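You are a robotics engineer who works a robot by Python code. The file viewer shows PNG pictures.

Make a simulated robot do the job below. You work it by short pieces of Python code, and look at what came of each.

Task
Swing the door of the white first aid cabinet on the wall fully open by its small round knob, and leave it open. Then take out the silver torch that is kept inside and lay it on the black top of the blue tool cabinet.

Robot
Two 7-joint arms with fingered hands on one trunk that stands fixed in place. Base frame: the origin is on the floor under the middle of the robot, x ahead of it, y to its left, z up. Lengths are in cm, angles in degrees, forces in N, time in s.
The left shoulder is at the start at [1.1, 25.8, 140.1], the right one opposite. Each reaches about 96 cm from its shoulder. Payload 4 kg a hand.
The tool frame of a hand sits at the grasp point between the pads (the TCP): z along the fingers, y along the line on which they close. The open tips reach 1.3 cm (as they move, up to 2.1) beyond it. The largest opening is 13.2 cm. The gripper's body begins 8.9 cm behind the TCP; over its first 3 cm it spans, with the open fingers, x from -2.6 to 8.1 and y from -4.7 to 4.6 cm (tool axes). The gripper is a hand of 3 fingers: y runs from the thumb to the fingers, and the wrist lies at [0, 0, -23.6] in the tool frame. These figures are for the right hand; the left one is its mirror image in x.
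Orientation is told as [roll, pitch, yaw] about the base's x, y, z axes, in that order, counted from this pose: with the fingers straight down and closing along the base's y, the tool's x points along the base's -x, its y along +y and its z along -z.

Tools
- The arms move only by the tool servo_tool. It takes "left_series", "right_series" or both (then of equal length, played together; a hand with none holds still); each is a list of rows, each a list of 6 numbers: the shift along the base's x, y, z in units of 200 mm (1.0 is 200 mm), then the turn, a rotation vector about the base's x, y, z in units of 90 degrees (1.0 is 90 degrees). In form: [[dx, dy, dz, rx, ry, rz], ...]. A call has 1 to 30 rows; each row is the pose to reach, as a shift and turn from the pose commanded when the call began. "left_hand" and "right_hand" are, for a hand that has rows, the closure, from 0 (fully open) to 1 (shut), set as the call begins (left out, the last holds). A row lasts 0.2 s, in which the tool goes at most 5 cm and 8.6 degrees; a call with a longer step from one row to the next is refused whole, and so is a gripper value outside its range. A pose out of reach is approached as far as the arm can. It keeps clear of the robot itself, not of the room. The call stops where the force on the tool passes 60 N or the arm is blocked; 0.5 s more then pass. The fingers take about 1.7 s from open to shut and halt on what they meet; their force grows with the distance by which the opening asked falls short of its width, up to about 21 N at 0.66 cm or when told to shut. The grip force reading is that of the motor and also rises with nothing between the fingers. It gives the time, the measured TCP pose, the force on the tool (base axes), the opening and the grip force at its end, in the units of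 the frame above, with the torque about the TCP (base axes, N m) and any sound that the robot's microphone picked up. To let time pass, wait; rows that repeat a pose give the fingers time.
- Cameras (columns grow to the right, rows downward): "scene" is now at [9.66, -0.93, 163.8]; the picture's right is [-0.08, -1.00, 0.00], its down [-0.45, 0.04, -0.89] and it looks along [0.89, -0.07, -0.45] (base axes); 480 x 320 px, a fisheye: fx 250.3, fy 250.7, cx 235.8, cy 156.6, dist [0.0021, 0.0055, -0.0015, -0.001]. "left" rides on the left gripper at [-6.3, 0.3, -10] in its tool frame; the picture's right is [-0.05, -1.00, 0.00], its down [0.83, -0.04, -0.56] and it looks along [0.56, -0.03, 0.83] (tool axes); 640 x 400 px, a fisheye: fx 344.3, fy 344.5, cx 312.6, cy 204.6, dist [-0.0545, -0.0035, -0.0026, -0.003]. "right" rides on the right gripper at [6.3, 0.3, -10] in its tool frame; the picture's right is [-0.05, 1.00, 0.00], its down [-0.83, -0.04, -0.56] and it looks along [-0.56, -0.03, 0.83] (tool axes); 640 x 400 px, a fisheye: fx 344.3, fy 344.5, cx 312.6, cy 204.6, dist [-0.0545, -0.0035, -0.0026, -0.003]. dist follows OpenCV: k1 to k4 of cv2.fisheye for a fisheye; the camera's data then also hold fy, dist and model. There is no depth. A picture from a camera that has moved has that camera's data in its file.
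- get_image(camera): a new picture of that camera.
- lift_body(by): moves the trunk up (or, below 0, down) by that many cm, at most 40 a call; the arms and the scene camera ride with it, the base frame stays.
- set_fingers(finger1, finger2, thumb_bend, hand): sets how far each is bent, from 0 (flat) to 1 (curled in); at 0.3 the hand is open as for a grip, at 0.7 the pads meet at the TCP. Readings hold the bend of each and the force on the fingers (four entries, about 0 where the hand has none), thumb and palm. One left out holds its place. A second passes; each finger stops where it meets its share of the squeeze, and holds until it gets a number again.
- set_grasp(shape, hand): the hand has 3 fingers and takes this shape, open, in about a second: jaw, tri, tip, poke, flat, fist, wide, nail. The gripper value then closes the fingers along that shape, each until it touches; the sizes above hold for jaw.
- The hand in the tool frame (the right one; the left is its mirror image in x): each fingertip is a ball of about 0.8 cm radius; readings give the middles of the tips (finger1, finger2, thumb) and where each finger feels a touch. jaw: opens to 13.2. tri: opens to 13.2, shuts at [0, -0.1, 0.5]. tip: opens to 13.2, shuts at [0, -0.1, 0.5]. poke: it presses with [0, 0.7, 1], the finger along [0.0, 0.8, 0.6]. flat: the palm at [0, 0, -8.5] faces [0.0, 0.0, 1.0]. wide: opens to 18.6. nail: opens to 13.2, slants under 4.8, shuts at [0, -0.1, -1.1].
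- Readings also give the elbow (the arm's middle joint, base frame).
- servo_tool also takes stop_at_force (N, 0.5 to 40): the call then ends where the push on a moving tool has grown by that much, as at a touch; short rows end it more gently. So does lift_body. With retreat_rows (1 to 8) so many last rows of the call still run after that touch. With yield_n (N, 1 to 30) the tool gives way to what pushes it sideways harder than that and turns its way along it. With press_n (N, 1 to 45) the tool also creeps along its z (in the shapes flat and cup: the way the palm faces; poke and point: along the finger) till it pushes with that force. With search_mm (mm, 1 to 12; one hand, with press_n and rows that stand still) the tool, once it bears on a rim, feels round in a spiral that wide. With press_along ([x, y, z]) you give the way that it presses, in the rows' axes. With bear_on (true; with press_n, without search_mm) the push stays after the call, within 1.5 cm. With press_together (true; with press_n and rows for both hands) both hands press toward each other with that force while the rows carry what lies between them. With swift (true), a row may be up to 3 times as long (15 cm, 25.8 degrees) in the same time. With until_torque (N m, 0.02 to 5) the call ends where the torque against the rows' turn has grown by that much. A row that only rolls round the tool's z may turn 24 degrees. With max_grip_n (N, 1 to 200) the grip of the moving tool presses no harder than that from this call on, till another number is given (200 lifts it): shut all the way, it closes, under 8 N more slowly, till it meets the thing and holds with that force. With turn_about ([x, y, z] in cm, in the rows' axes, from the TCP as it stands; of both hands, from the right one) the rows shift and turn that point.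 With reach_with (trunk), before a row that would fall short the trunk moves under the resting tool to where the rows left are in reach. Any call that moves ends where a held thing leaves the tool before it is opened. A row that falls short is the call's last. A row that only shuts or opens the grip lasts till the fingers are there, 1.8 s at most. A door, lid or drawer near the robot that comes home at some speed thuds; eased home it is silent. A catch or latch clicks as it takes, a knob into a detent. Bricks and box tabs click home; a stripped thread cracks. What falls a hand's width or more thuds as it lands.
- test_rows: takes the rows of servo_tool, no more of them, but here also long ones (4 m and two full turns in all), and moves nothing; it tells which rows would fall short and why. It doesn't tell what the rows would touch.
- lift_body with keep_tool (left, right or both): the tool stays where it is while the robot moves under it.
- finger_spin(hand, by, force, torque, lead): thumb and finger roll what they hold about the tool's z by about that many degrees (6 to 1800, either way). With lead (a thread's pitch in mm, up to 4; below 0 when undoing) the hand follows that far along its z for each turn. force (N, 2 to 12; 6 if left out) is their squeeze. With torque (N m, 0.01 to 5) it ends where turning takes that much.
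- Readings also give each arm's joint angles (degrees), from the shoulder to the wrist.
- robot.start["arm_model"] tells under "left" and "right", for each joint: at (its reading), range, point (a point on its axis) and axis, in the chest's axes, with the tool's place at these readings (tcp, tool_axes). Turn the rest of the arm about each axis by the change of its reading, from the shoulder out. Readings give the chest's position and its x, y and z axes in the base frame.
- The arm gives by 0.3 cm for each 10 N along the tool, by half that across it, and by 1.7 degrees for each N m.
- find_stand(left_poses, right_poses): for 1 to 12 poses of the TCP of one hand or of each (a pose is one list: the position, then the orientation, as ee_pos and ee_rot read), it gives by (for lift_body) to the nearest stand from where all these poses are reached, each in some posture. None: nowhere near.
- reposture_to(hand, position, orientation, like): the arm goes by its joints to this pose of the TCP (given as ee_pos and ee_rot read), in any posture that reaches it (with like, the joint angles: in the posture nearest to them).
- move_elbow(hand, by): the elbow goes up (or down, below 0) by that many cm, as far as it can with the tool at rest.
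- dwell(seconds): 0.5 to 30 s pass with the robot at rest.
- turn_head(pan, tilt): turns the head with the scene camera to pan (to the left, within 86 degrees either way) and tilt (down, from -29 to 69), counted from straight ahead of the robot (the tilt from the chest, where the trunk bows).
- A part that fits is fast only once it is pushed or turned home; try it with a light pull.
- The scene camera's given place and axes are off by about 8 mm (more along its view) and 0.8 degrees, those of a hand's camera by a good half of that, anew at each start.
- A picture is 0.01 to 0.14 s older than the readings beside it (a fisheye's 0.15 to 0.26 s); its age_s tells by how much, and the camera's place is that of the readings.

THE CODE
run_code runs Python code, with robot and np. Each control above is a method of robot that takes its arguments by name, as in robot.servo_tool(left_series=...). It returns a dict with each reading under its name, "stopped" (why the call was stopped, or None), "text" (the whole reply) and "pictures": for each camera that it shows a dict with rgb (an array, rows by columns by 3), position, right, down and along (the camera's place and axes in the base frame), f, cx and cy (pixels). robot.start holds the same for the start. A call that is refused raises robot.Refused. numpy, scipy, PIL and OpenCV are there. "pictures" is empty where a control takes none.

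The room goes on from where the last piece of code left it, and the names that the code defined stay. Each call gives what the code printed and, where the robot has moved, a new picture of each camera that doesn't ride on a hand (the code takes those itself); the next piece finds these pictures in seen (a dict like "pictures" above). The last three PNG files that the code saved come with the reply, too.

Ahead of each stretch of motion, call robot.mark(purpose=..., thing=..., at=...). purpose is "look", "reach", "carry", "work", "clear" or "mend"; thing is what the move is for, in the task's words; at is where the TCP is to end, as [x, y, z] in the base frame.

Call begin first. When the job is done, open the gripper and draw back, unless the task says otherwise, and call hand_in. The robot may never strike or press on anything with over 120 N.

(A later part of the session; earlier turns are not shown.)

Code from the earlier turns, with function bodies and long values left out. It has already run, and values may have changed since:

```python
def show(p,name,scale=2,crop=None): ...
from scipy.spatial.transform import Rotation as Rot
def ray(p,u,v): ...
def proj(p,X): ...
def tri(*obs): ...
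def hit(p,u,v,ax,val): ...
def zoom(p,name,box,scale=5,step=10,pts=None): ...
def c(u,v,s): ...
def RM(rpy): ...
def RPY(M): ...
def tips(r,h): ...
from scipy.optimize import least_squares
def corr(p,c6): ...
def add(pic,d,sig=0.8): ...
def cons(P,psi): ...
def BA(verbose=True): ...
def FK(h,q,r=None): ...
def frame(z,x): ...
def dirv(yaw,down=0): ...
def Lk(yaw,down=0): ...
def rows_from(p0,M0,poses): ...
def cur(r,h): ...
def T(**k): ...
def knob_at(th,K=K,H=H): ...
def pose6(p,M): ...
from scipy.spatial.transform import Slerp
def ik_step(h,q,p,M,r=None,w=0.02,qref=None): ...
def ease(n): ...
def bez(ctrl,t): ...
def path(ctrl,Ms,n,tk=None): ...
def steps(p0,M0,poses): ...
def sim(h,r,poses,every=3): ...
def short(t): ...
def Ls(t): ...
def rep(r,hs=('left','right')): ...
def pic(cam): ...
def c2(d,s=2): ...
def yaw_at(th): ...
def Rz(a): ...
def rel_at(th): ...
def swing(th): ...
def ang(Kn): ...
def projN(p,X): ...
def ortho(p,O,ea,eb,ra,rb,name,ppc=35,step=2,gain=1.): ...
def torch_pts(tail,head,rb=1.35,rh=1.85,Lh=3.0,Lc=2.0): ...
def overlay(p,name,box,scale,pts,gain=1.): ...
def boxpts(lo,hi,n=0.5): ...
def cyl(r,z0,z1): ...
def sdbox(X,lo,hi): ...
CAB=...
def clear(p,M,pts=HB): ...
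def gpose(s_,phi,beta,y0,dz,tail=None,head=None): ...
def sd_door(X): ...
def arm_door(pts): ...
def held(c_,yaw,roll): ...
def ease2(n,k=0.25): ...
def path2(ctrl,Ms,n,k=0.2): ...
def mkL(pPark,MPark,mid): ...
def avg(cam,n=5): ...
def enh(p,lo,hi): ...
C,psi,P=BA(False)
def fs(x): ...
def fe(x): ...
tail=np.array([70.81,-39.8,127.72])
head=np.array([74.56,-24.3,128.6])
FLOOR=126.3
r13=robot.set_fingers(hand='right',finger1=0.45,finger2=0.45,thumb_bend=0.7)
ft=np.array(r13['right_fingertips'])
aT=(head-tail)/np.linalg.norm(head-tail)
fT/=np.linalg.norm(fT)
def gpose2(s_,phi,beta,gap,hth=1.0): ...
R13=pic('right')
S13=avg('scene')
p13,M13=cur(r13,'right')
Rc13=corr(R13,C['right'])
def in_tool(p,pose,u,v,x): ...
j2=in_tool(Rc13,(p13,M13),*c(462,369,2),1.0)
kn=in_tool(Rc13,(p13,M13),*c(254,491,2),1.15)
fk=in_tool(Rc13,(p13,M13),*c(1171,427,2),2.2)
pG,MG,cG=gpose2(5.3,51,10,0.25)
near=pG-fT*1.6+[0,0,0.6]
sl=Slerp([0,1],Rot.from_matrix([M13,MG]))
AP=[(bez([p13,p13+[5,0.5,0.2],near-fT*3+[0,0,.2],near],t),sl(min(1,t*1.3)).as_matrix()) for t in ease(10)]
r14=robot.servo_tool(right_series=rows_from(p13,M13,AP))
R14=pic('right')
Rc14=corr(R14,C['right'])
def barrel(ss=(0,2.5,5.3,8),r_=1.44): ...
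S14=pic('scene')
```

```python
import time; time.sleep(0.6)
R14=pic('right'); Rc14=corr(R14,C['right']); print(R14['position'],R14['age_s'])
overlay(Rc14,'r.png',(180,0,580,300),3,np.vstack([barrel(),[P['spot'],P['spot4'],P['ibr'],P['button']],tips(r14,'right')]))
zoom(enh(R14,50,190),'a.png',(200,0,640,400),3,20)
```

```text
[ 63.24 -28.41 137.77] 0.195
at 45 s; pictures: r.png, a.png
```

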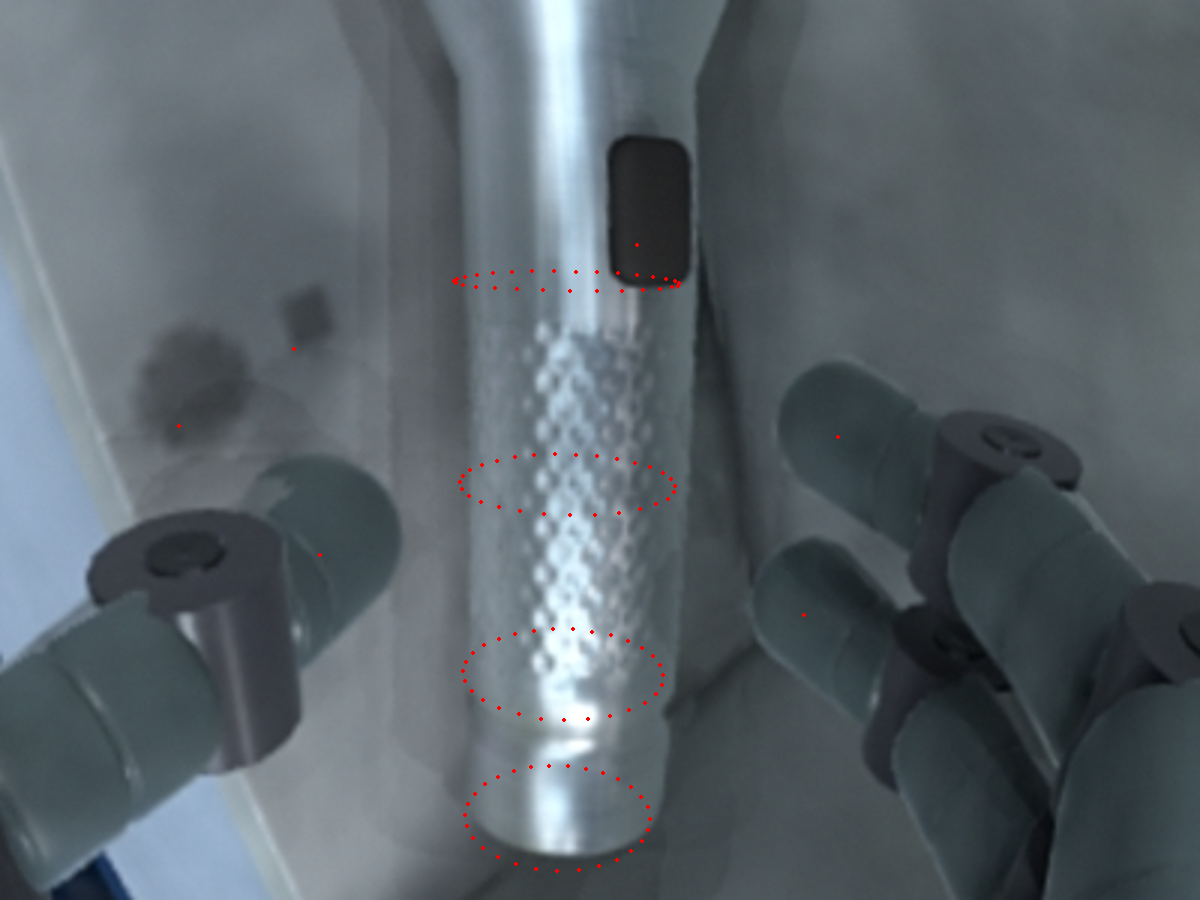

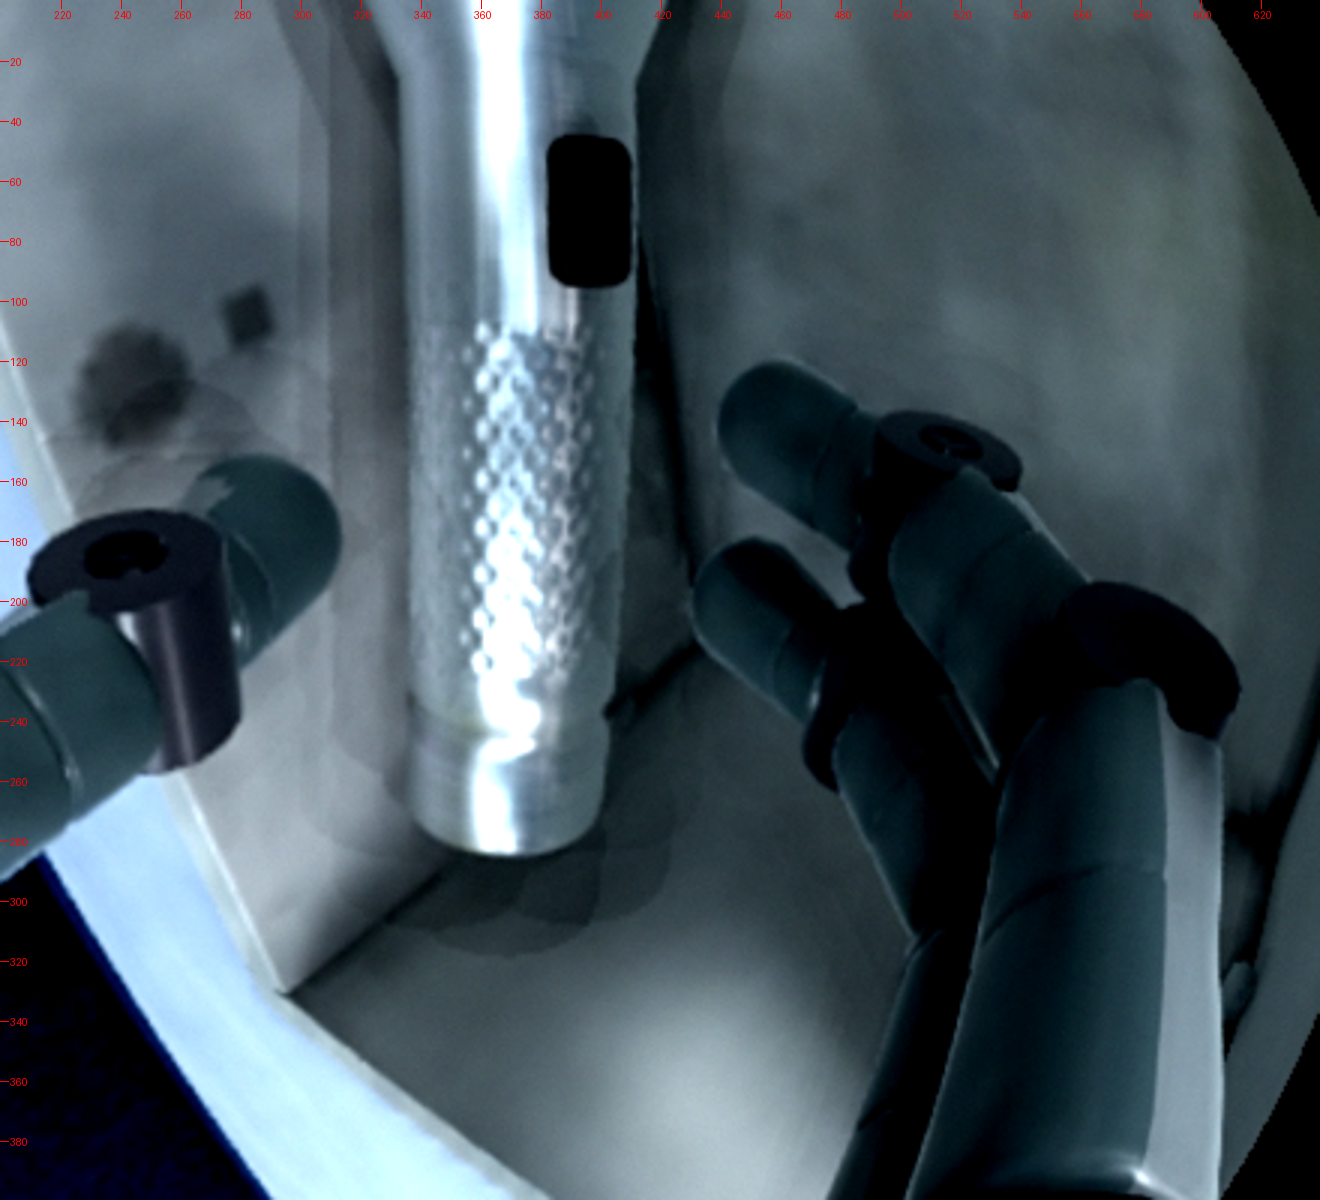

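```python
p14,M14=cur(r14,'right')
o14={'spot':(244.3,127.5),'spot4':(282,105),'button':(396,70),'ibr':(295,330.5)}
tipo=[(460,141),(451.5,200),(287,178)]; t14=tips(r14,'right')
sil14=[(333,40),(334.5,80),(336,130),(336.5,180),(337,220),(411,40),(411,100),(409.5,150),(406.5,200),(404,228)]
def fit14(x):
    cam=corr(R14,C['right']+x[:6]); dt=x[6:9]; Rr=Rot.from_rotvec(np.radians(x[9:12])).as_matrix()
    W=lambda X:p14+Rr@(X-p14)+dt
    r=[]
    for k,uv in o14.items(): r+=list((proj(cam,W(P[k]))-uv)/2.0)
    for X,uv in zip(t14,tipo): r+=list((proj(cam,X)-uv)/2.0)
    A=W(tail);a=Rr@aT
    for u,v in sil14:
        o_,d=ray(cam,u,v);n=np.cross(a,d);n/=np.linalg.norm(n); r.append((abs((A-o_)@n)-1.44)/0.06)
    return np.r_[r,x[:3]/.12,x[3:6]/.2,x[6:9]/.25,x[9:]/.3]
o=least_squares(fit14,np.zeros(12)); print(o.x.round(2),o.cost,o.fun[:24].round(1)); dW=o.x[6:9]
print('sd',np.sqrt(np.diag(np.linalg.inv(o.jac.T@o.jac))).round(2))
```

```text
[-0.04  0.15  0.07 -0.08 -0.03 -0.04  0.14  0.21  0.08  0.05 -0.02 -0.06] 4.481749191497243 [-0.7  0.8 -0.1 -0.3  0.4 -0.2 -0.5 -0.1  0.4 -0.3 -1.   0.1  0.4  0.7
  0.3  0.3  0.3  0.6  0.6  0.8  0.4  0.2  0.1 -0. ]
sd [0.06 0.05 0.09 0.19 0.19 0.18 0.09 0.07 0.09 0.26 0.29 0.26]
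at 45 s; pictures: none, as the robot has not moved
```

```python
ft=np.array(r14['right_fingertips']); ft[2]=[0,-0.95,0.46]
pG,MG,cG=gpose2(5.2,51,10,0.2); pG=pG+dW; cG=cG+dW; print(pG)
AP=[(bez([p14,p14+(pG-p14)*[.5,.5,.75],pG],t),MG) for t in(0.25,0.5,0.75,0.92,1.0)]
robot.mark(purpose='reach',thing='silver torch',at=[float(v) for v in pG])
r15=robot.servo_tool(right_series=rows_from(p14,M14,AP),stop_at_force=3)
rep(r15,('right',)); print(tips(r15,'right'))
R15=pic('right'); C['right2']=C['right']+o.x[:6]
overlay(corr(R15,C['right2']),'r.png',(180,0,580,330),3,np.vstack([barrel()+dW,np.array([P['spot'],P['spot4'],P['ibr'],P['button']])+dW,tips(r15,'right')]),1.3)
```

```text
[ 70.30255941 -34.22914381 128.32253862]
t 46.1 stopped None
time: 46.1
right_ee_pos: [70.28, -34.18, 128.28]
right_ee_rot: [39.9, 11.1, -96.9]
right_contact_force: [-0.4, -0.1, -0.4]
right_moment: [0.01, -0.02, 0.0]
right_grip_width: 4.41
right_grasp_force: 0.0
right_shape: fingers
right_bend: [0.45, 0.45, 0.7]
right_finger forces: [0.0, 0.0, 0.0, 0.0, 0.0, 0.1]
right_fingertips: [[1.21, 4.93, 0.55], [-1.21, 4.9, 0.58], [-0.03, -0.92, 0.42]]
right_joint angles: [59.5, 46.6, -31.0, 82.7, -126.4, 79.3, -153.0]
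right_elbow: [23.71, -49.29, 130.06]
right joints allow a turn about the tool's z of: [350.0, -20.0]
trunk travel left (down, up): [-42.6, 3.5]
chest position: [-2.51, -0.0, 140.02]
chest axes: [[1.0, 0.0, -0.0068], [0.0, 1.0, -0.0005], [0.0068, 0.0005, 1.0]]
head pan, tilt: [-4.8, 26.6]
[[ 74.46423705 -34.02175913 131.20209174]
 [ 74.17617795 -36.37075818 130.69472068]
 [ 69.86434236 -33.98242595 127.37894882]]
at 46 s; pictures: scene, r.png
```

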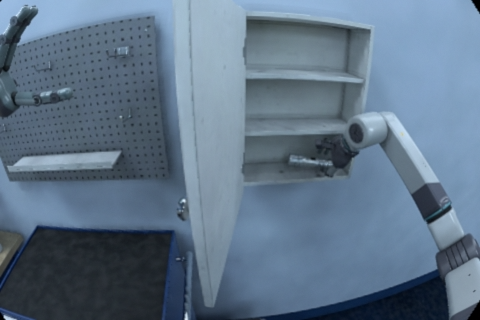

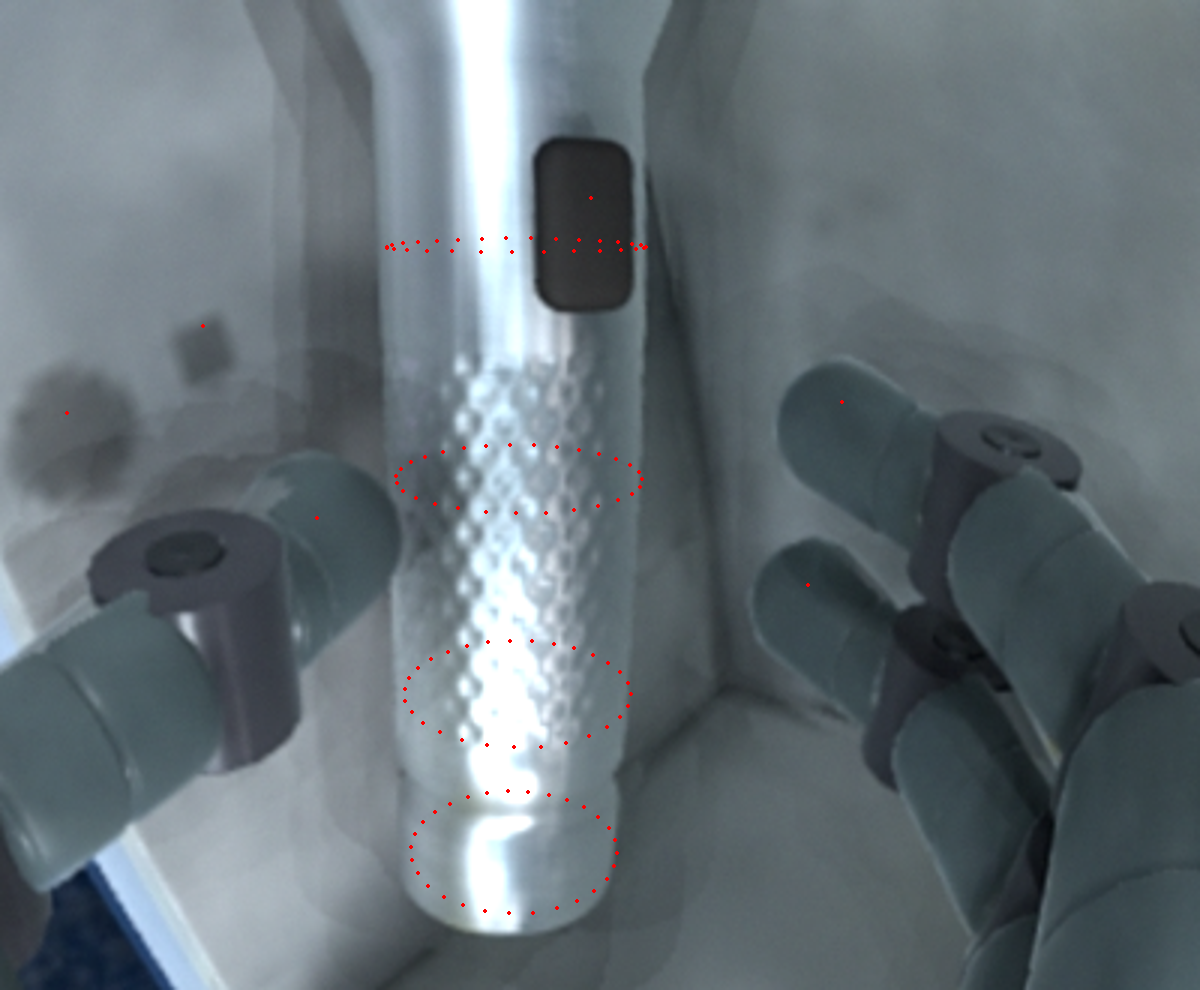

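```python
robot.mark(purpose='reach',thing='silver torch',at=[float(v) for v in pG])
r16=robot.set_fingers(hand='right',finger1=0.7,finger2=0.7)
rep(r16,('right',)); print(tips(r16,'right'))
R16=pic('right')
overlay(corr(R16,C['right2']),'r.png',(180,0,580,330),3,np.vstack([barrel()+dW,np.array([P['spot'],P['spot4'],P['ibr'],P['button']])+dW,tips(r16,'right')]),1.3)
```

```text
t 47.3 stopped None
time: 47.3
right_ee_pos: [70.27, -34.27, 128.69]
right_ee_rot: [40.3, 11.0, -97.0]
right_contact_force: [2.2, -0.3, 5.5]
right_mean force: [0.66, -0.25, 1.75]
right_moment: [-0.01, -0.1, -0.01]
right_grip_width: 2.42
right_grasp_force: 7.9
right_shape: fingers
right_bend: [0.59, 0.59, 0.69]
right_finger forces: [5.0, 5.3, 0.1, 0.1, 5.2, 0.1]
right_fingertips: [[1.23, 2.53, 0.79], [-1.19, 2.52, 0.8], [-0.02, -1.18, 0.51]]
right_touch: [[1.16, 1.85, 0.97], [-1.2, 1.99, 0.97], [-0.15, -0.61, 0.66]]
right_joint angles: [59.6, 46.6, -30.8, 82.8, -126.5, 79.1, -153.0]
right_elbow: [23.91, -49.57, 130.2]
trunk travel left (down, up): [-42.6, 3.5]
chest position: [-2.56, 0.05, 140.0]
chest axes: [[1.0, 0.0, -0.0063], [0.0, 1.0, -0.0006], [0.0063, 0.0006, 1.0]]
head pan, tilt: [-4.8, 26.6]
[[ 72.81542742 -33.56482358 129.93957012]
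 [ 72.52509979 -35.91984392 129.46397673]
 [ 69.72856324 -34.00180398 127.55517969]]
at 47 s; pictures: scene, r.png
```

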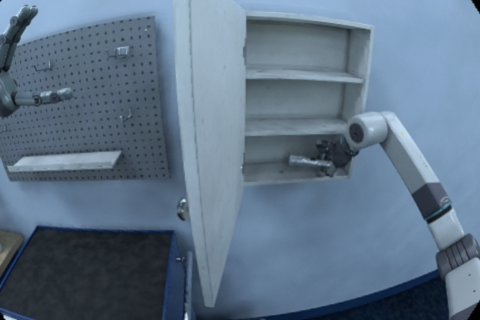

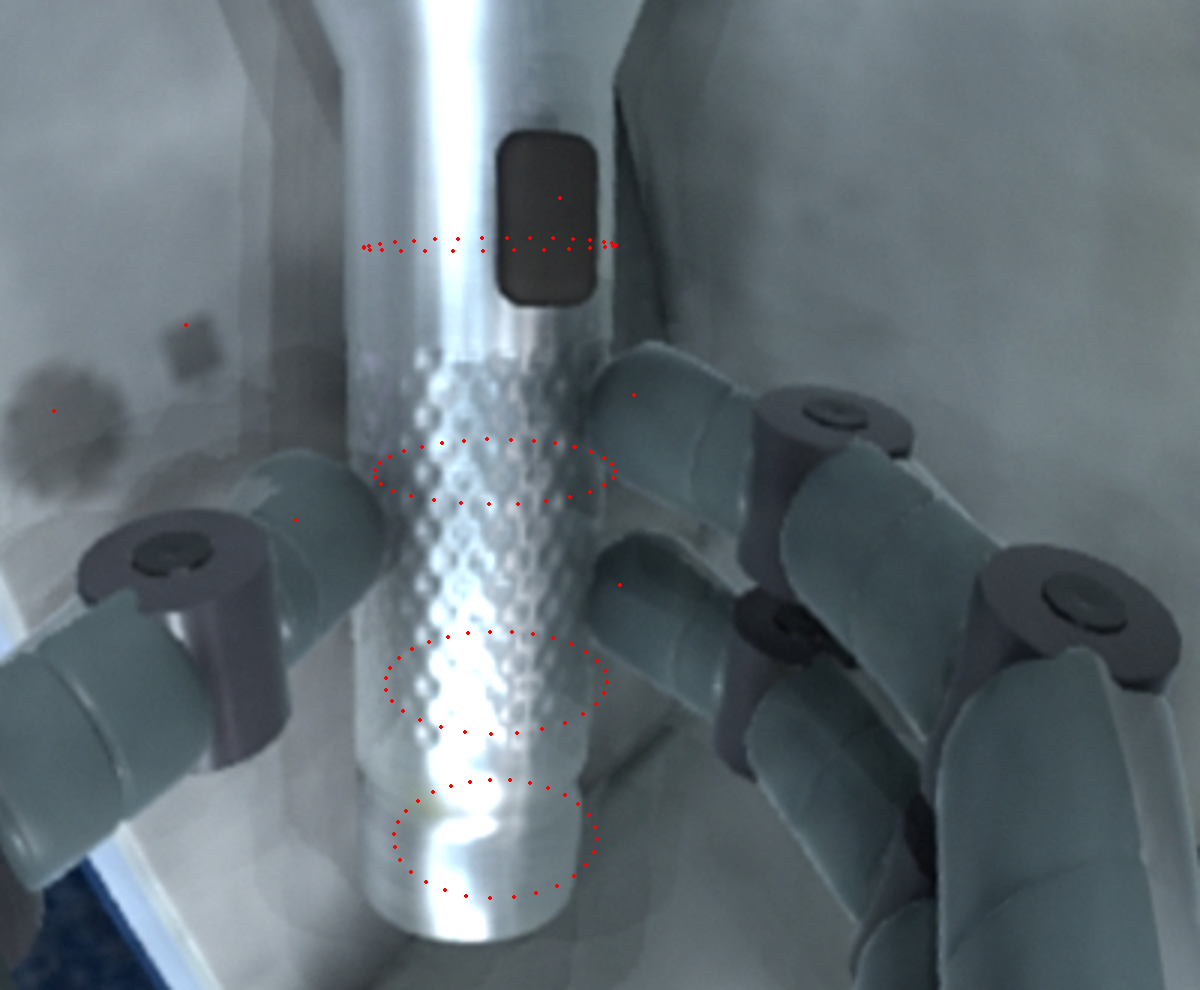

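```python
r17=robot.dwell(seconds=0.5)
rep(r17,('right',)); print(tips(r17,'right'))
R17=pic('right'); Rc17=corr(R17,C['right2'])
zoom(enh(R17,40,200),'r.png',(220,0,500,330),4,10)
```

```text
t 47.8 stopped None
time: 47.8
right_ee_pos: [70.28, -34.28, 128.73]
right_ee_rot: [40.3, 11.1, -97.0]
right_contact_force: [1.4, -0.1, 5.9]
right_mean force: [1.24, -0.36, 6.31]
right_moment: [-0.02, -0.09, 0.0]
right_grip_width: 2.38
right_grasp_force: 11.9
right_shape: fingers
right_bend: [0.59, 0.59, 0.69]
right_finger forces: [6.7, 7.8, 0.0, 0.0, 9.7, 0.0]
right_fingertips: [[1.15, 2.43, 0.79], [-1.21, 2.49, 0.73], [-0.09, -1.31, 0.53]]
right_touch: [[1.14, 1.91, 0.82], [-1.23, 1.92, 0.91], [-0.16, -0.78, 0.7]]
right_joint angles: [59.7, 46.7, -30.8, 82.8, -126.5, 79.1, -153.0]
right_elbow: [23.91, -49.57, 130.2]
trunk travel left (down, up): [-42.6, 3.5]
chest position: [-2.56, 0.05, 140.0]
chest axes: [[1.0, 0.0, -0.0063], [0.0, 1.0, -0.0006], [0.0063, 0.0006, 1.0]]
head pan, tilt: [-4.8, 26.6]
[[ 72.74141346 -33.63325413 129.90246046]
 [ 72.46409898 -35.94884988 129.53109407]
 [ 69.64719551 -34.04852858 127.48457659]]
at 48 s; pictures: scene, r.png
```

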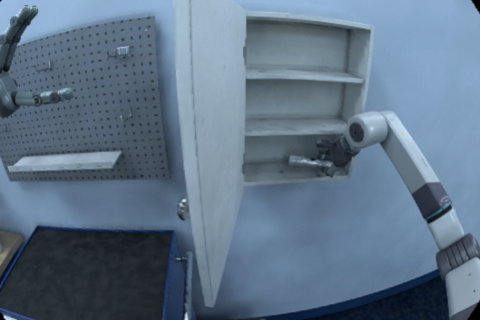

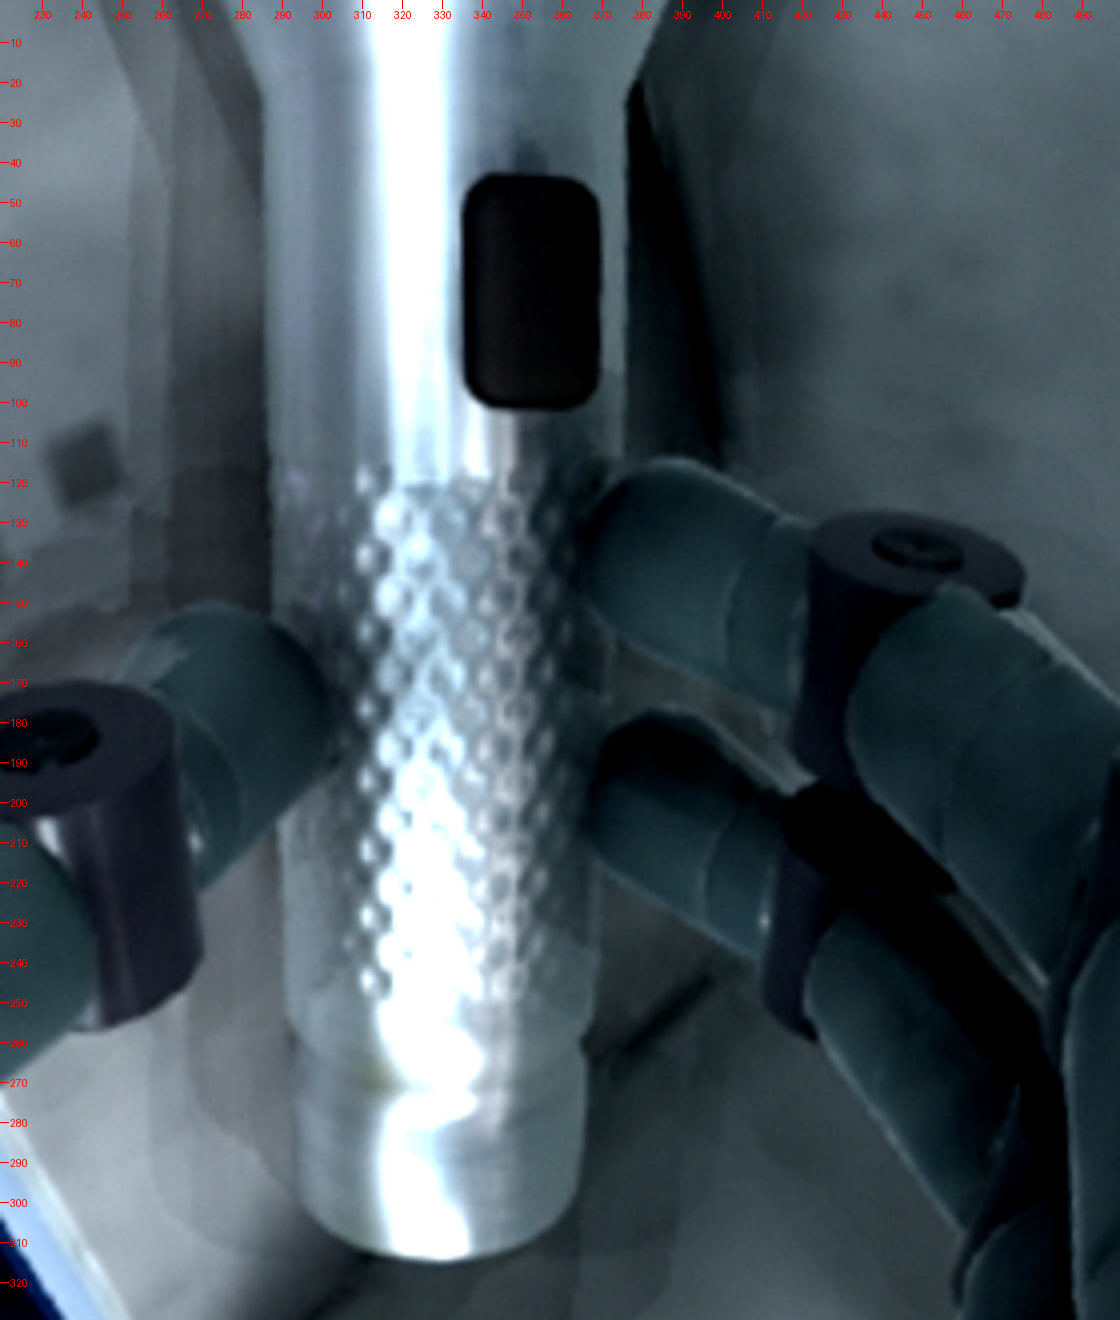

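```python
offs=[(0,.2),(0,.4),(.15,.6),(.45,.85),(.9,1.2),(1.4,1.55),(1.7,1.75)]
rows=[list((-fT*b+[0,0,u])/20)+[0,0,0] for b,u in offs]
robot.mark(purpose='carry',thing='silver torch',at=[float(v) for v in pG-fT*1.7+[0,0,1.75]])
r18=robot.servo_tool(right_series=rows)
rep(r18,('right',)); print(tips(r18,'right'))
R18=pic('right'); S18=pic('scene')
zoom(enh(R18,40,200),'r.png',(220,0,500,330),4,10); zoom(S18,'s.png',(280,100,400,200),9)
```

```text
t 49.4 stopped None
time: 49.4
right_ee_pos: [68.72, -33.81, 130.04]
right_ee_rot: [39.8, 10.9, -97.1]
right_contact_force: [-0.5, 0.3, -1.9]
right_moment: [0.02, 0.01, -0.01]
right_grip_width: 1.79
right_grasp_force: 13.3
right_shape: fingers
right_bend: [0.62, 0.59, 0.7]
right_finger forces: [4.4, 8.3, 0.1, 0.1, 13.1, 0.1]
right_fingertips: [[1.31, 2.08, 0.7], [-1.14, 2.5, 0.74], [-0.03, -0.97, 0.54]]
right_touch: [[0.97, 1.72, 1.35], [-1.23, 1.93, 0.81], [-0.07, -0.49, 0.76]]
right_joint angles: [60.0, 48.2, -30.6, 86.2, -125.3, 81.8, -151.0]
right_elbow: [22.96, -50.19, 130.36]
right joints allow a turn about the tool's z of: [350.0, -20.0]
trunk travel left (down, up): [-42.6, 3.5]
chest position: [-2.59, 0.05, 139.94]
chest axes: [[1.0, 0.0, -0.0068], [0.0, 1.0, -0.0003], [0.0068, 0.0003, 1.0]]
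head pan, tilt: [-4.8, 26.6]
[[ 70.89086448 -32.93532081 131.06702664]
 [ 70.93355167 -35.41040134 130.83756164]
 [ 68.34405578 -33.5954854  129.01723442]]
at 49 s; pictures: scene, r.png, s.png
```

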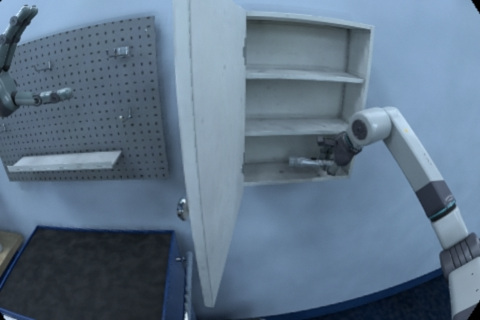

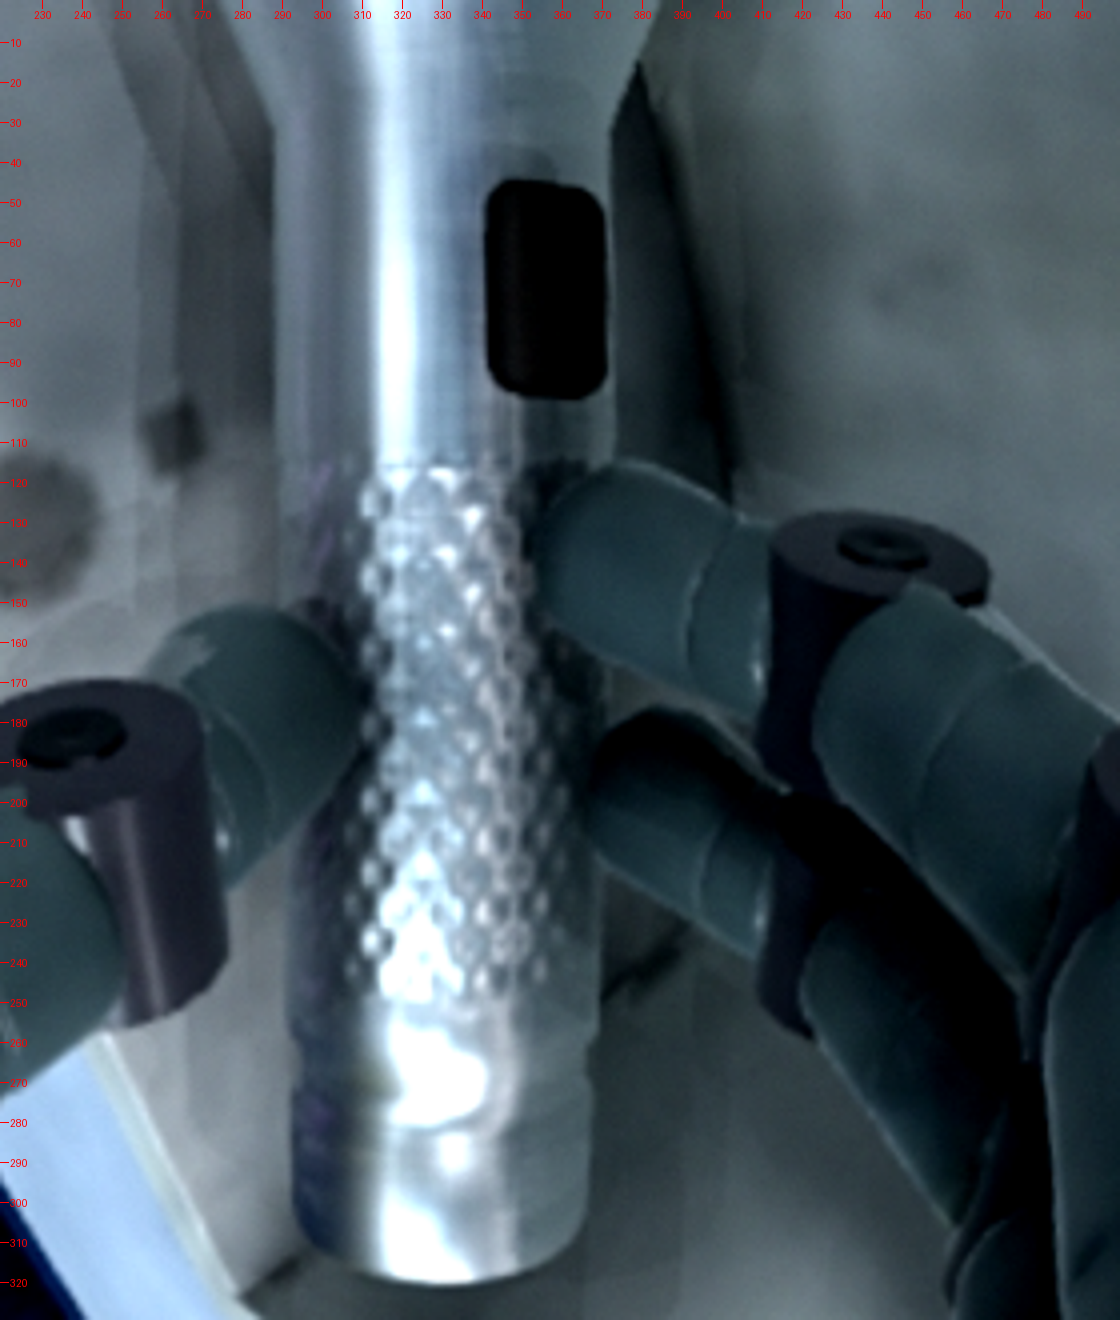

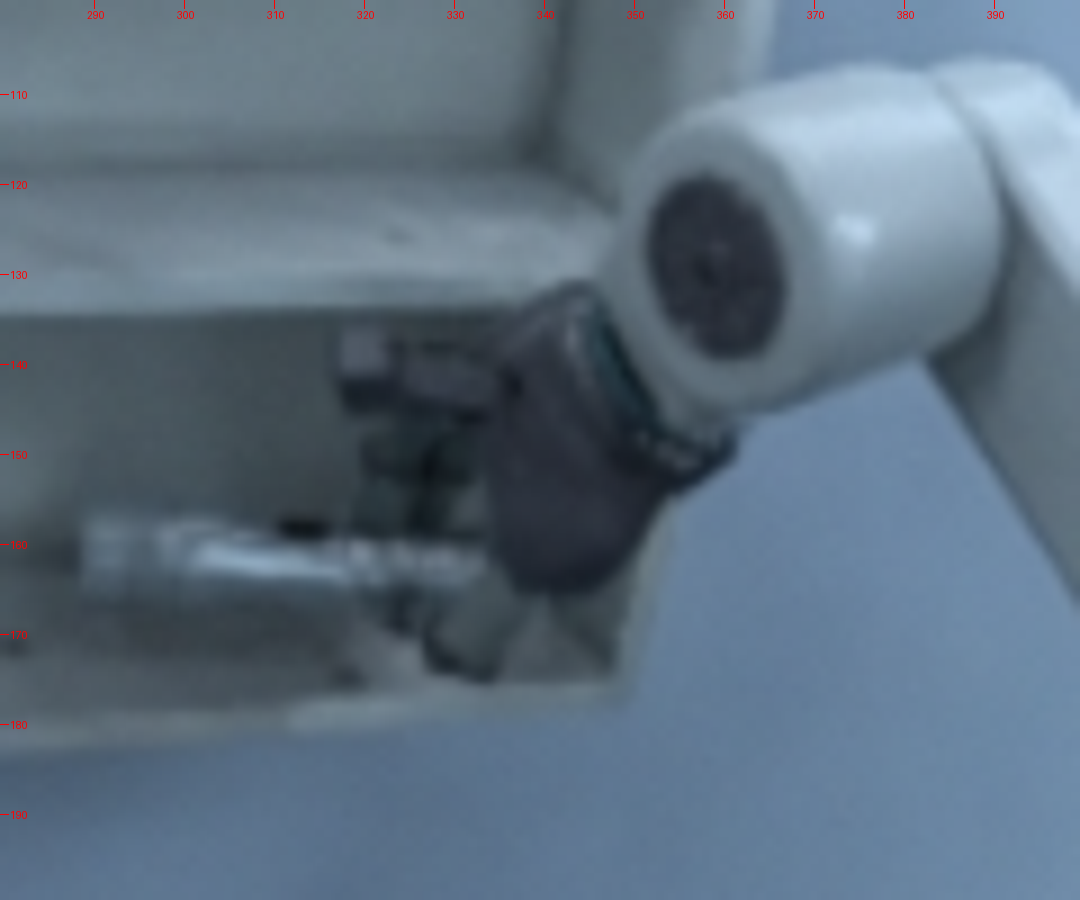

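```python
def fit_axis(pic_,pose,sil,r_=1.44):
    cam=corr(pic_,C['right2']); p,M=pose
    def f(x):
        A=p+M@np.array([0,x[0],x[1]]); a=M@np.array([1,x[2],x[3]]); a/=np.linalg.norm(a); out=[]
        for u,v in sil:
            o_,d=ray(cam,u,v);n=np.cross(a,d);n/=np.linalg.norm(n); out.append(abs((A-o_)@n)-r_)
        return out
    o=least_squares(f,[0.6,1.4,0,0.2]); x=o.x; A=p+M@np.array([0,x[0],x[1]]); a=M@np.array([1,x[2],x[3]]); a/=np.linalg.norm(a)
    print('in tool y,z',x[:2].round(2),'slopes',np.degrees(np.arctan(x[2:])).round(1),'res',np.abs(o.fun).max().round(3),'world',A.round(2),a.round(3),'tail',(A-5.4*a).round(2),'head',(A+10.6*a).round(2))
    return A,a
A17,a17=fit_axis(R17,cur(r17,'right'),[(285,28),(286,60),(287,100),(290,230),(376,28),(376,60),(375.5,100),(369.5,220),(367.5,252)])
A18,a18=fit_axis(R18,cur(r18,'right'),[(288,36),(288.5,60),(289,100),(291,230),(291.5,255),(372,36),(372.5,60),(373,100),(370,220),(369,255)])
time.sleep(1.0)
R18b=pic('right'); print(np.abs(R18b['rgb'].astype(int)-R18['rgb'])[0:330,220:500].mean())
zoom(enh(R18b,40,200),'r.png',(220,0,500,330),4,10)
S18=avg('scene'); overlay(corr(S18,C['scene']),'s.png',(275,135,355,185),15,torch_pts(A18-5.4*a18,A18+10.6*a18,1.44,2.1),1.4)
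```

```text
in tool y,z [0.55 1.01] slopes [ 2.  10.9] res 0.018 world [ 71.35 -34.33 128.32] [0.269 0.961 0.069] tail [ 69.9  -39.52 127.95] head [ 74.2  -24.15 129.06]
in tool y,z [0.32 1.32] slopes [ 2.1 18.8] res 0.016 world [ 69.82 -33.79 129.25] [ 0.352  0.935 -0.042] tail [ 67.93 -38.84 129.47] head [ 73.55 -23.88 128.8 ]
1.3262662337662339
at 49 s; pictures: r.png, s.png
```

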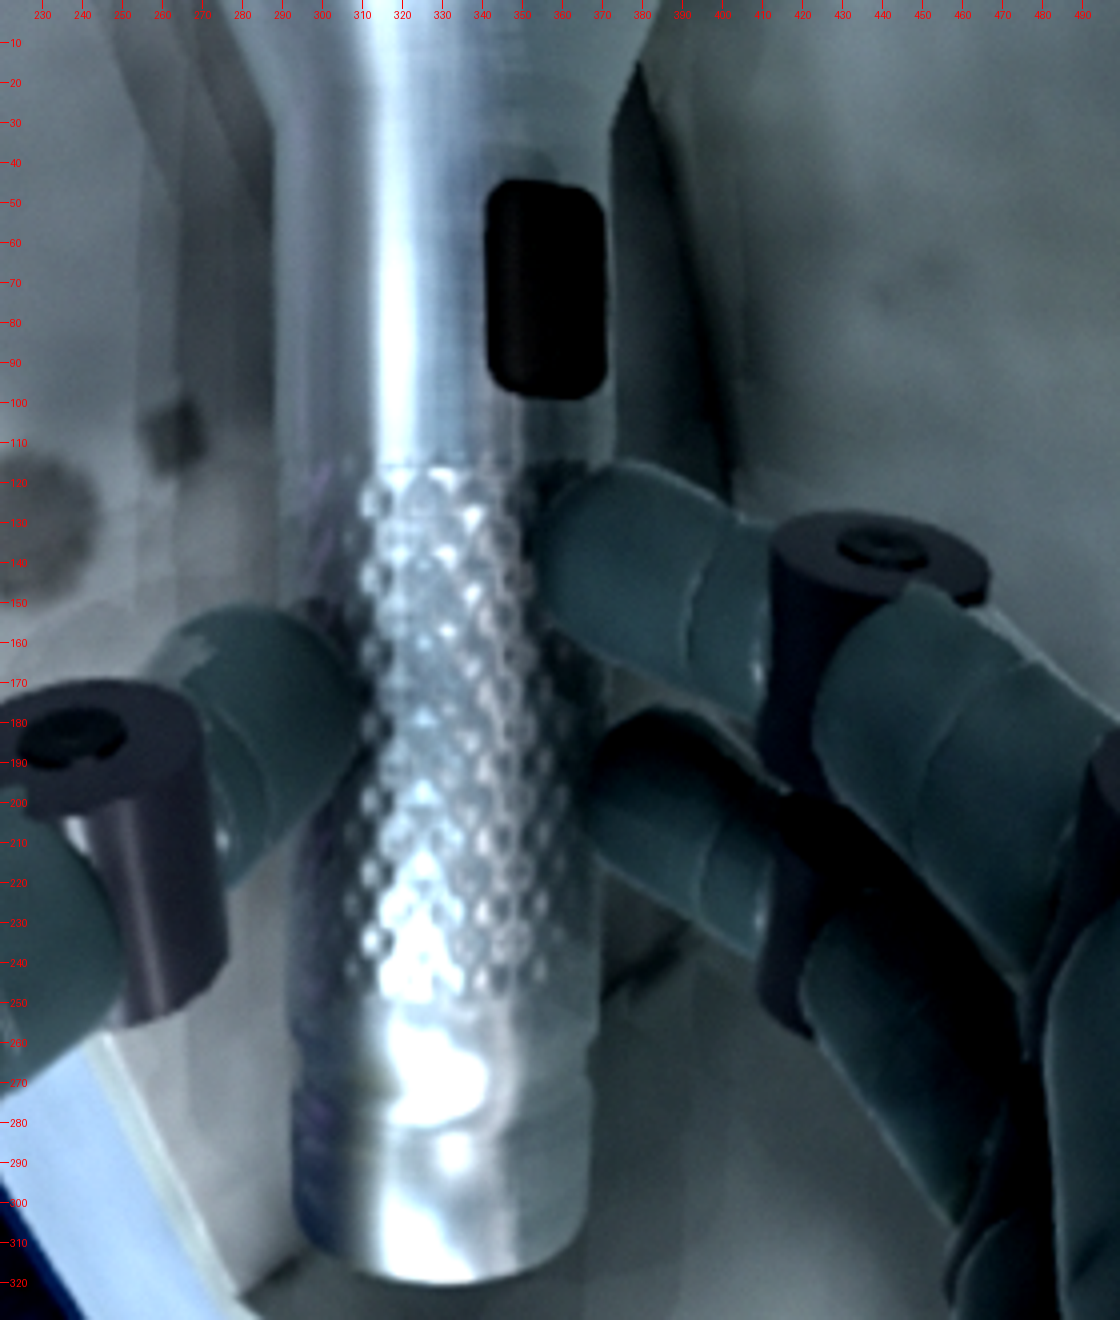

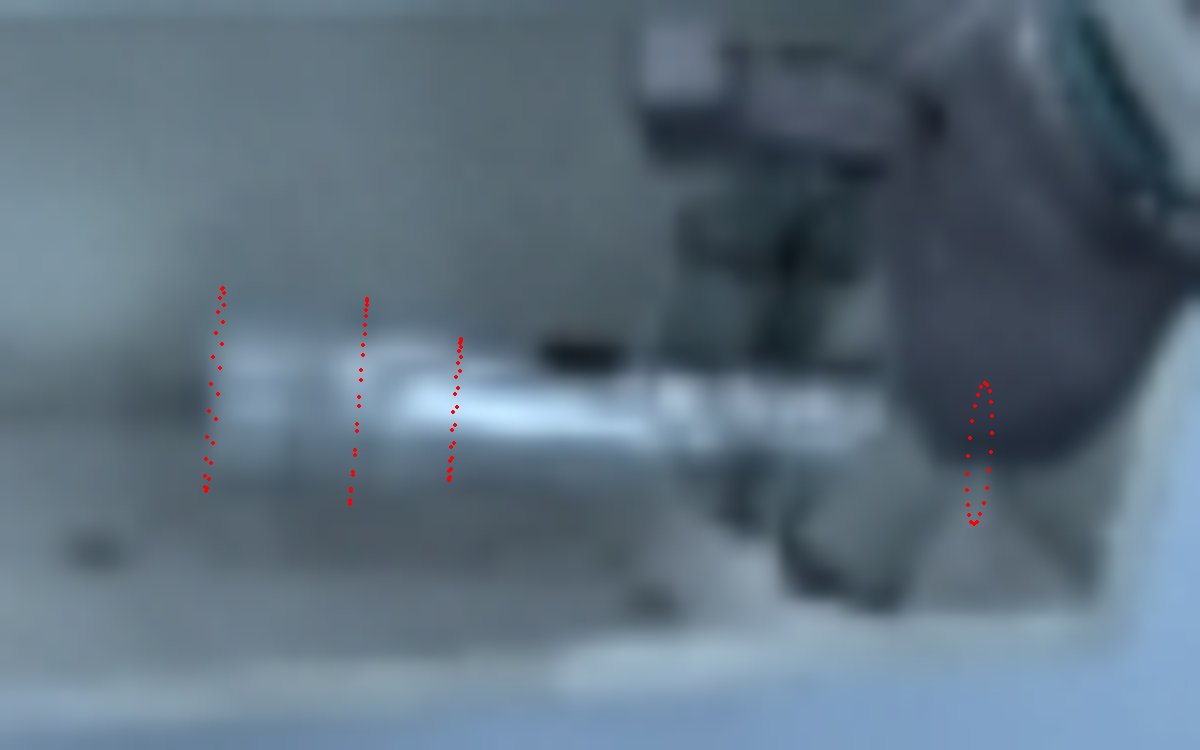

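```python
p18,M18=cur(r18,'right'); g18=A18-[0,0,0.3]
def about(pose,pt,Rr,shift): return pt+np.array(shift)+Rr@(pose[0]-pt),Rr@pose[1]
DR=[about((p18,M18),g18,Rz(16*t),[-0.6*t,0.3*t,-0.55*min(1,t*3)-0.4*max(0,(t-.7)/.3)]) for t in ease(9)]
print([clear(*x) for x in DR[::4]])
t=T(right_series=rows_from(p18,M18,DR)); print(t); assert 'every row' in t
robot.mark(purpose='mend',thing='silver torch',at=[float(v) for v in DR[-1][0]])
r19=robot.servo_tool(right_series=rows_from(p18,M18,DR))
rep(r19,('right',)); print(tips(r19,'right'))
R19=pic('right'); S19=avg('scene')
zoom(enh(R19,40,200),'r.png',(160,0,500,350),3,10); zoom(S19,'s.png',(275,120,375,195),11)
```

```text
[{'shelf': 0.78, 'shelf2': 10.48, 'side': 3.73, 'floor': 10.09, 'back': 10.88}, {'shelf': 1.27, 'shelf2': 10.71, 'side': 3.29, 'floor': 9.63, 'back': 11.11}, {'shelf': 1.68, 'shelf2': 10.74, 'side': 2.87, 'floor': 9.13, 'back': 10.77}]
every row is in reach
t 51.7 stopped None
time: 51.7
right_ee_pos: [68.09, -33.77, 129.26]
right_ee_rot: [40.3, 11.2, -81.5]
right_contact_force: [0.5, -0.7, 0.3]
right_moment: [0.12, -0.07, -0.08]
right_grip_width: 1.82
right_grasp_force: 12.4
right_shape: fingers
right_bend: [0.61, 0.59, 0.7]
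right_finger forces: [7.6, 6.5, 0.0, 0.0, 10.9, 0.0]
right_fingertips: [[1.15, 2.2, 0.73], [-1.14, 2.5, 0.74], [-0.03, -0.97, 0.54]]
right_touch: [[1.16, 1.86, 1.33], [-1.08, 1.95, 0.87], [-0.04, -0.46, 0.8]]
right_joint angles: [55.7, 49.2, -26.6, 82.7, -114.4, 78.3, -170.6]
right_elbow: [21.93, -50.66, 129.65]
right joints allow a turn about the tool's z of: [360.0, 0.0]
trunk travel left (down, up): [-42.6, 3.5]
chest position: [-2.48, 0.13, 140.35]
chest axes: [[1.0, 0.0, -0.0059], [0.0, 1.0, -0.0002], [0.0059, 0.0002, 1.0]]
head pan, tilt: [-4.8, 26.6]
[[ 70.07453513 -32.50289432 130.33306269]
 [ 70.64460826 -34.72564169 130.07112612]
 [ 67.67828172 -33.65719181 128.2347379 ]]
at 52 s; pictures: scene, r.png, s.png
```

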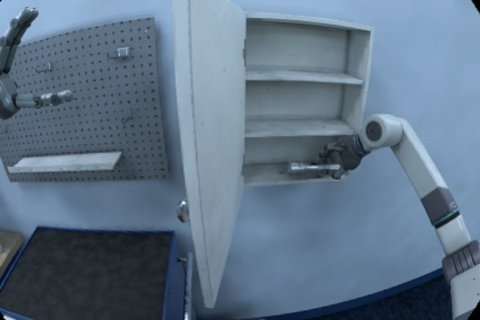

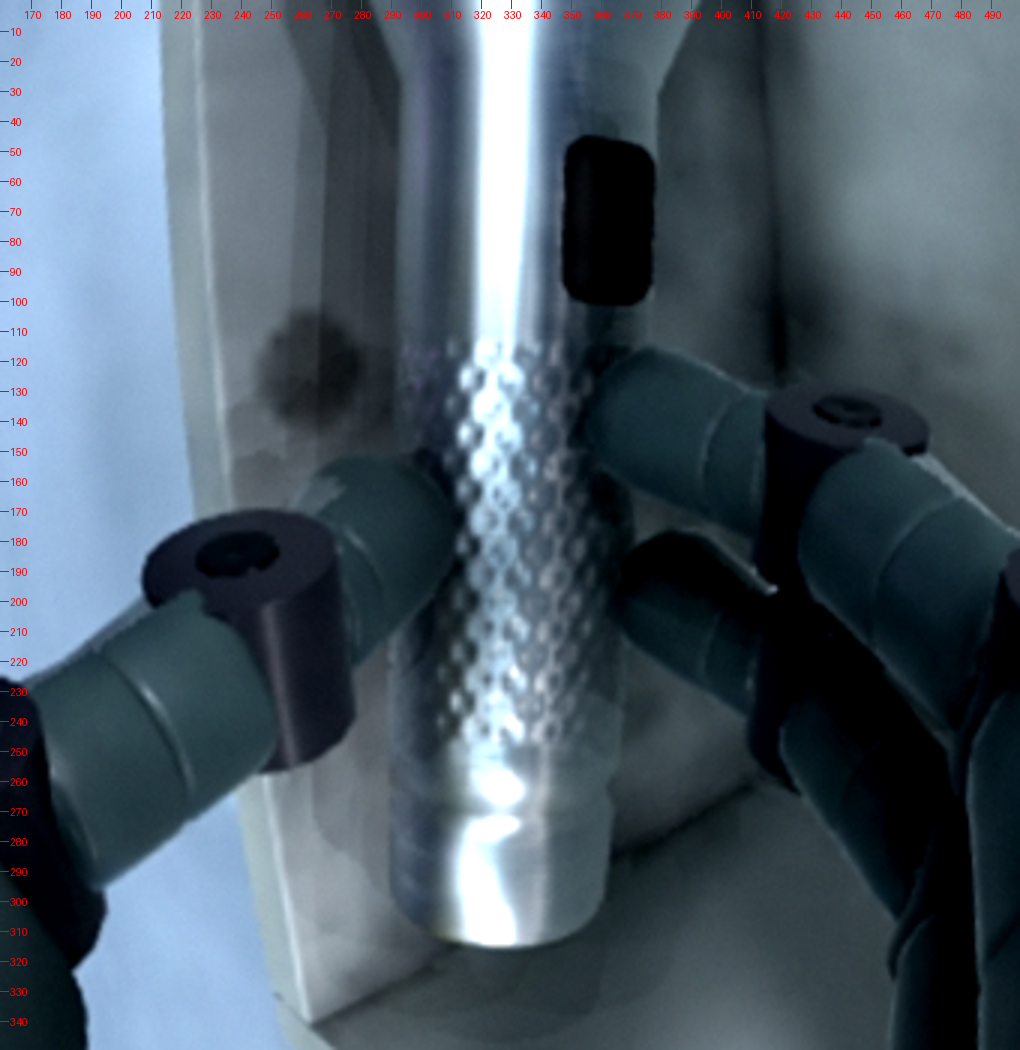

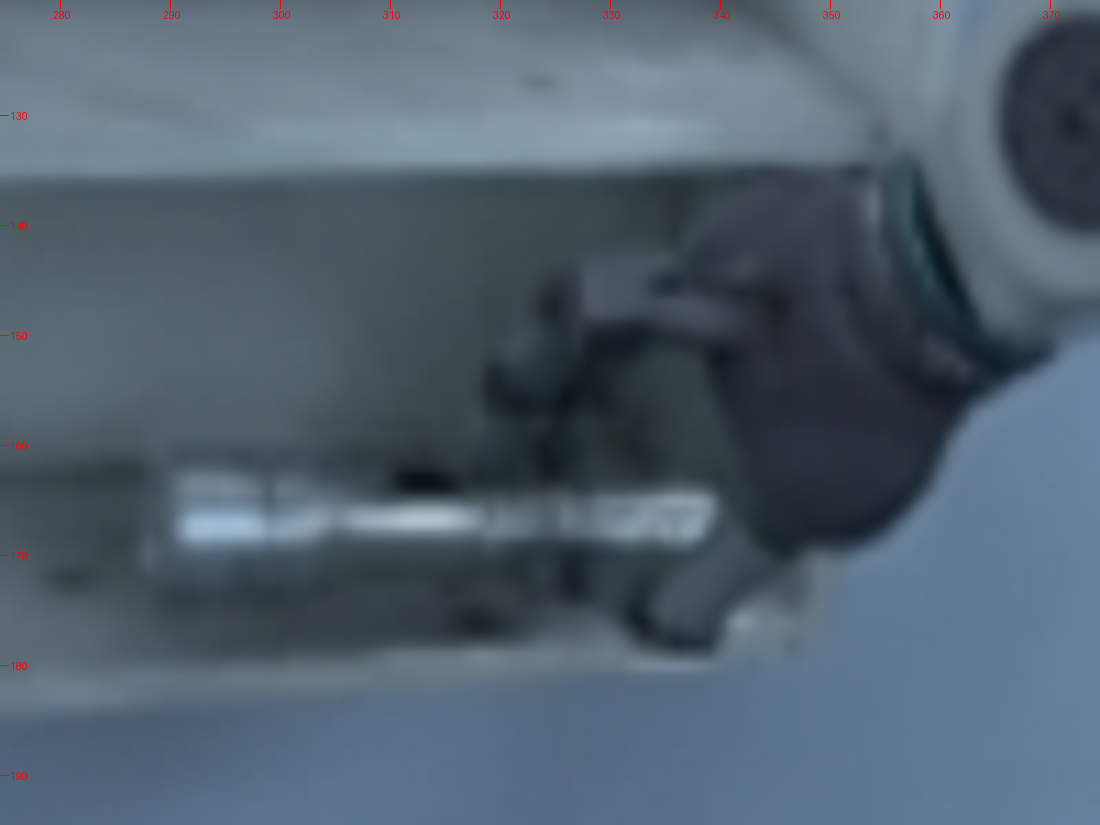

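```python
p19,M19=cur(r19,'right')
A19,a19=fit_axis(R19,(p19,M19),[(292.7,36),(292.3,70),(291.5,105),(288.5,215),(288.5,250),(378.5,36),(377.3,70),(375.5,105),(367.5,225),(365.5,250)])
cam=corr(R19,C['right2']); Sc=corr(S19,C['scene'])
print('button',tri((cam,362.7,73),(Sc,313.3,163.2)))
print('spot',hit(cam,263.5,122,2,126.34),P['spot'],'ibr',hit(cam,262.5,341,2,126.24),P['ibr'],'edge',hit(cam,225,30,2,126.3),hit(cam,235,160,2,126.3))
print('scene head end',hit(Sc,289.5,167.5,2,128.45))
overlay(Sc,'s.png',(275,135,355,185),15,torch_pts(A19-5.4*a19-[0,0,.3],A19+10.6*a19-[0,0,.3],1.44,2.1),1.4)
```

```text
in tool y,z [0.51 1.19] slopes [ 4.3 16.6] res 0.02 world [ 69.22 -33.49 128.69] [0.093 0.995 0.019] tail [ 68.71 -38.86 128.59] head [ 70.2  -22.94 128.89]
button (array([ 69.74, -30.58, 129.85]), [0.03, 0.03])
spot [ 68.01 -32.2  126.34] [ 67.83679398 -32.15531533 126.36057283] ibr [ 66.74 -42.02 126.24] [ 66.65981234 -41.75828594 126.24277384] edge [ 66.69 -28.62 126.3 ] [ 66.7  -33.42 126.3 ]
scene head end [ 70.47 -23.3  128.45]
at 52 s; pictures: s.png
```

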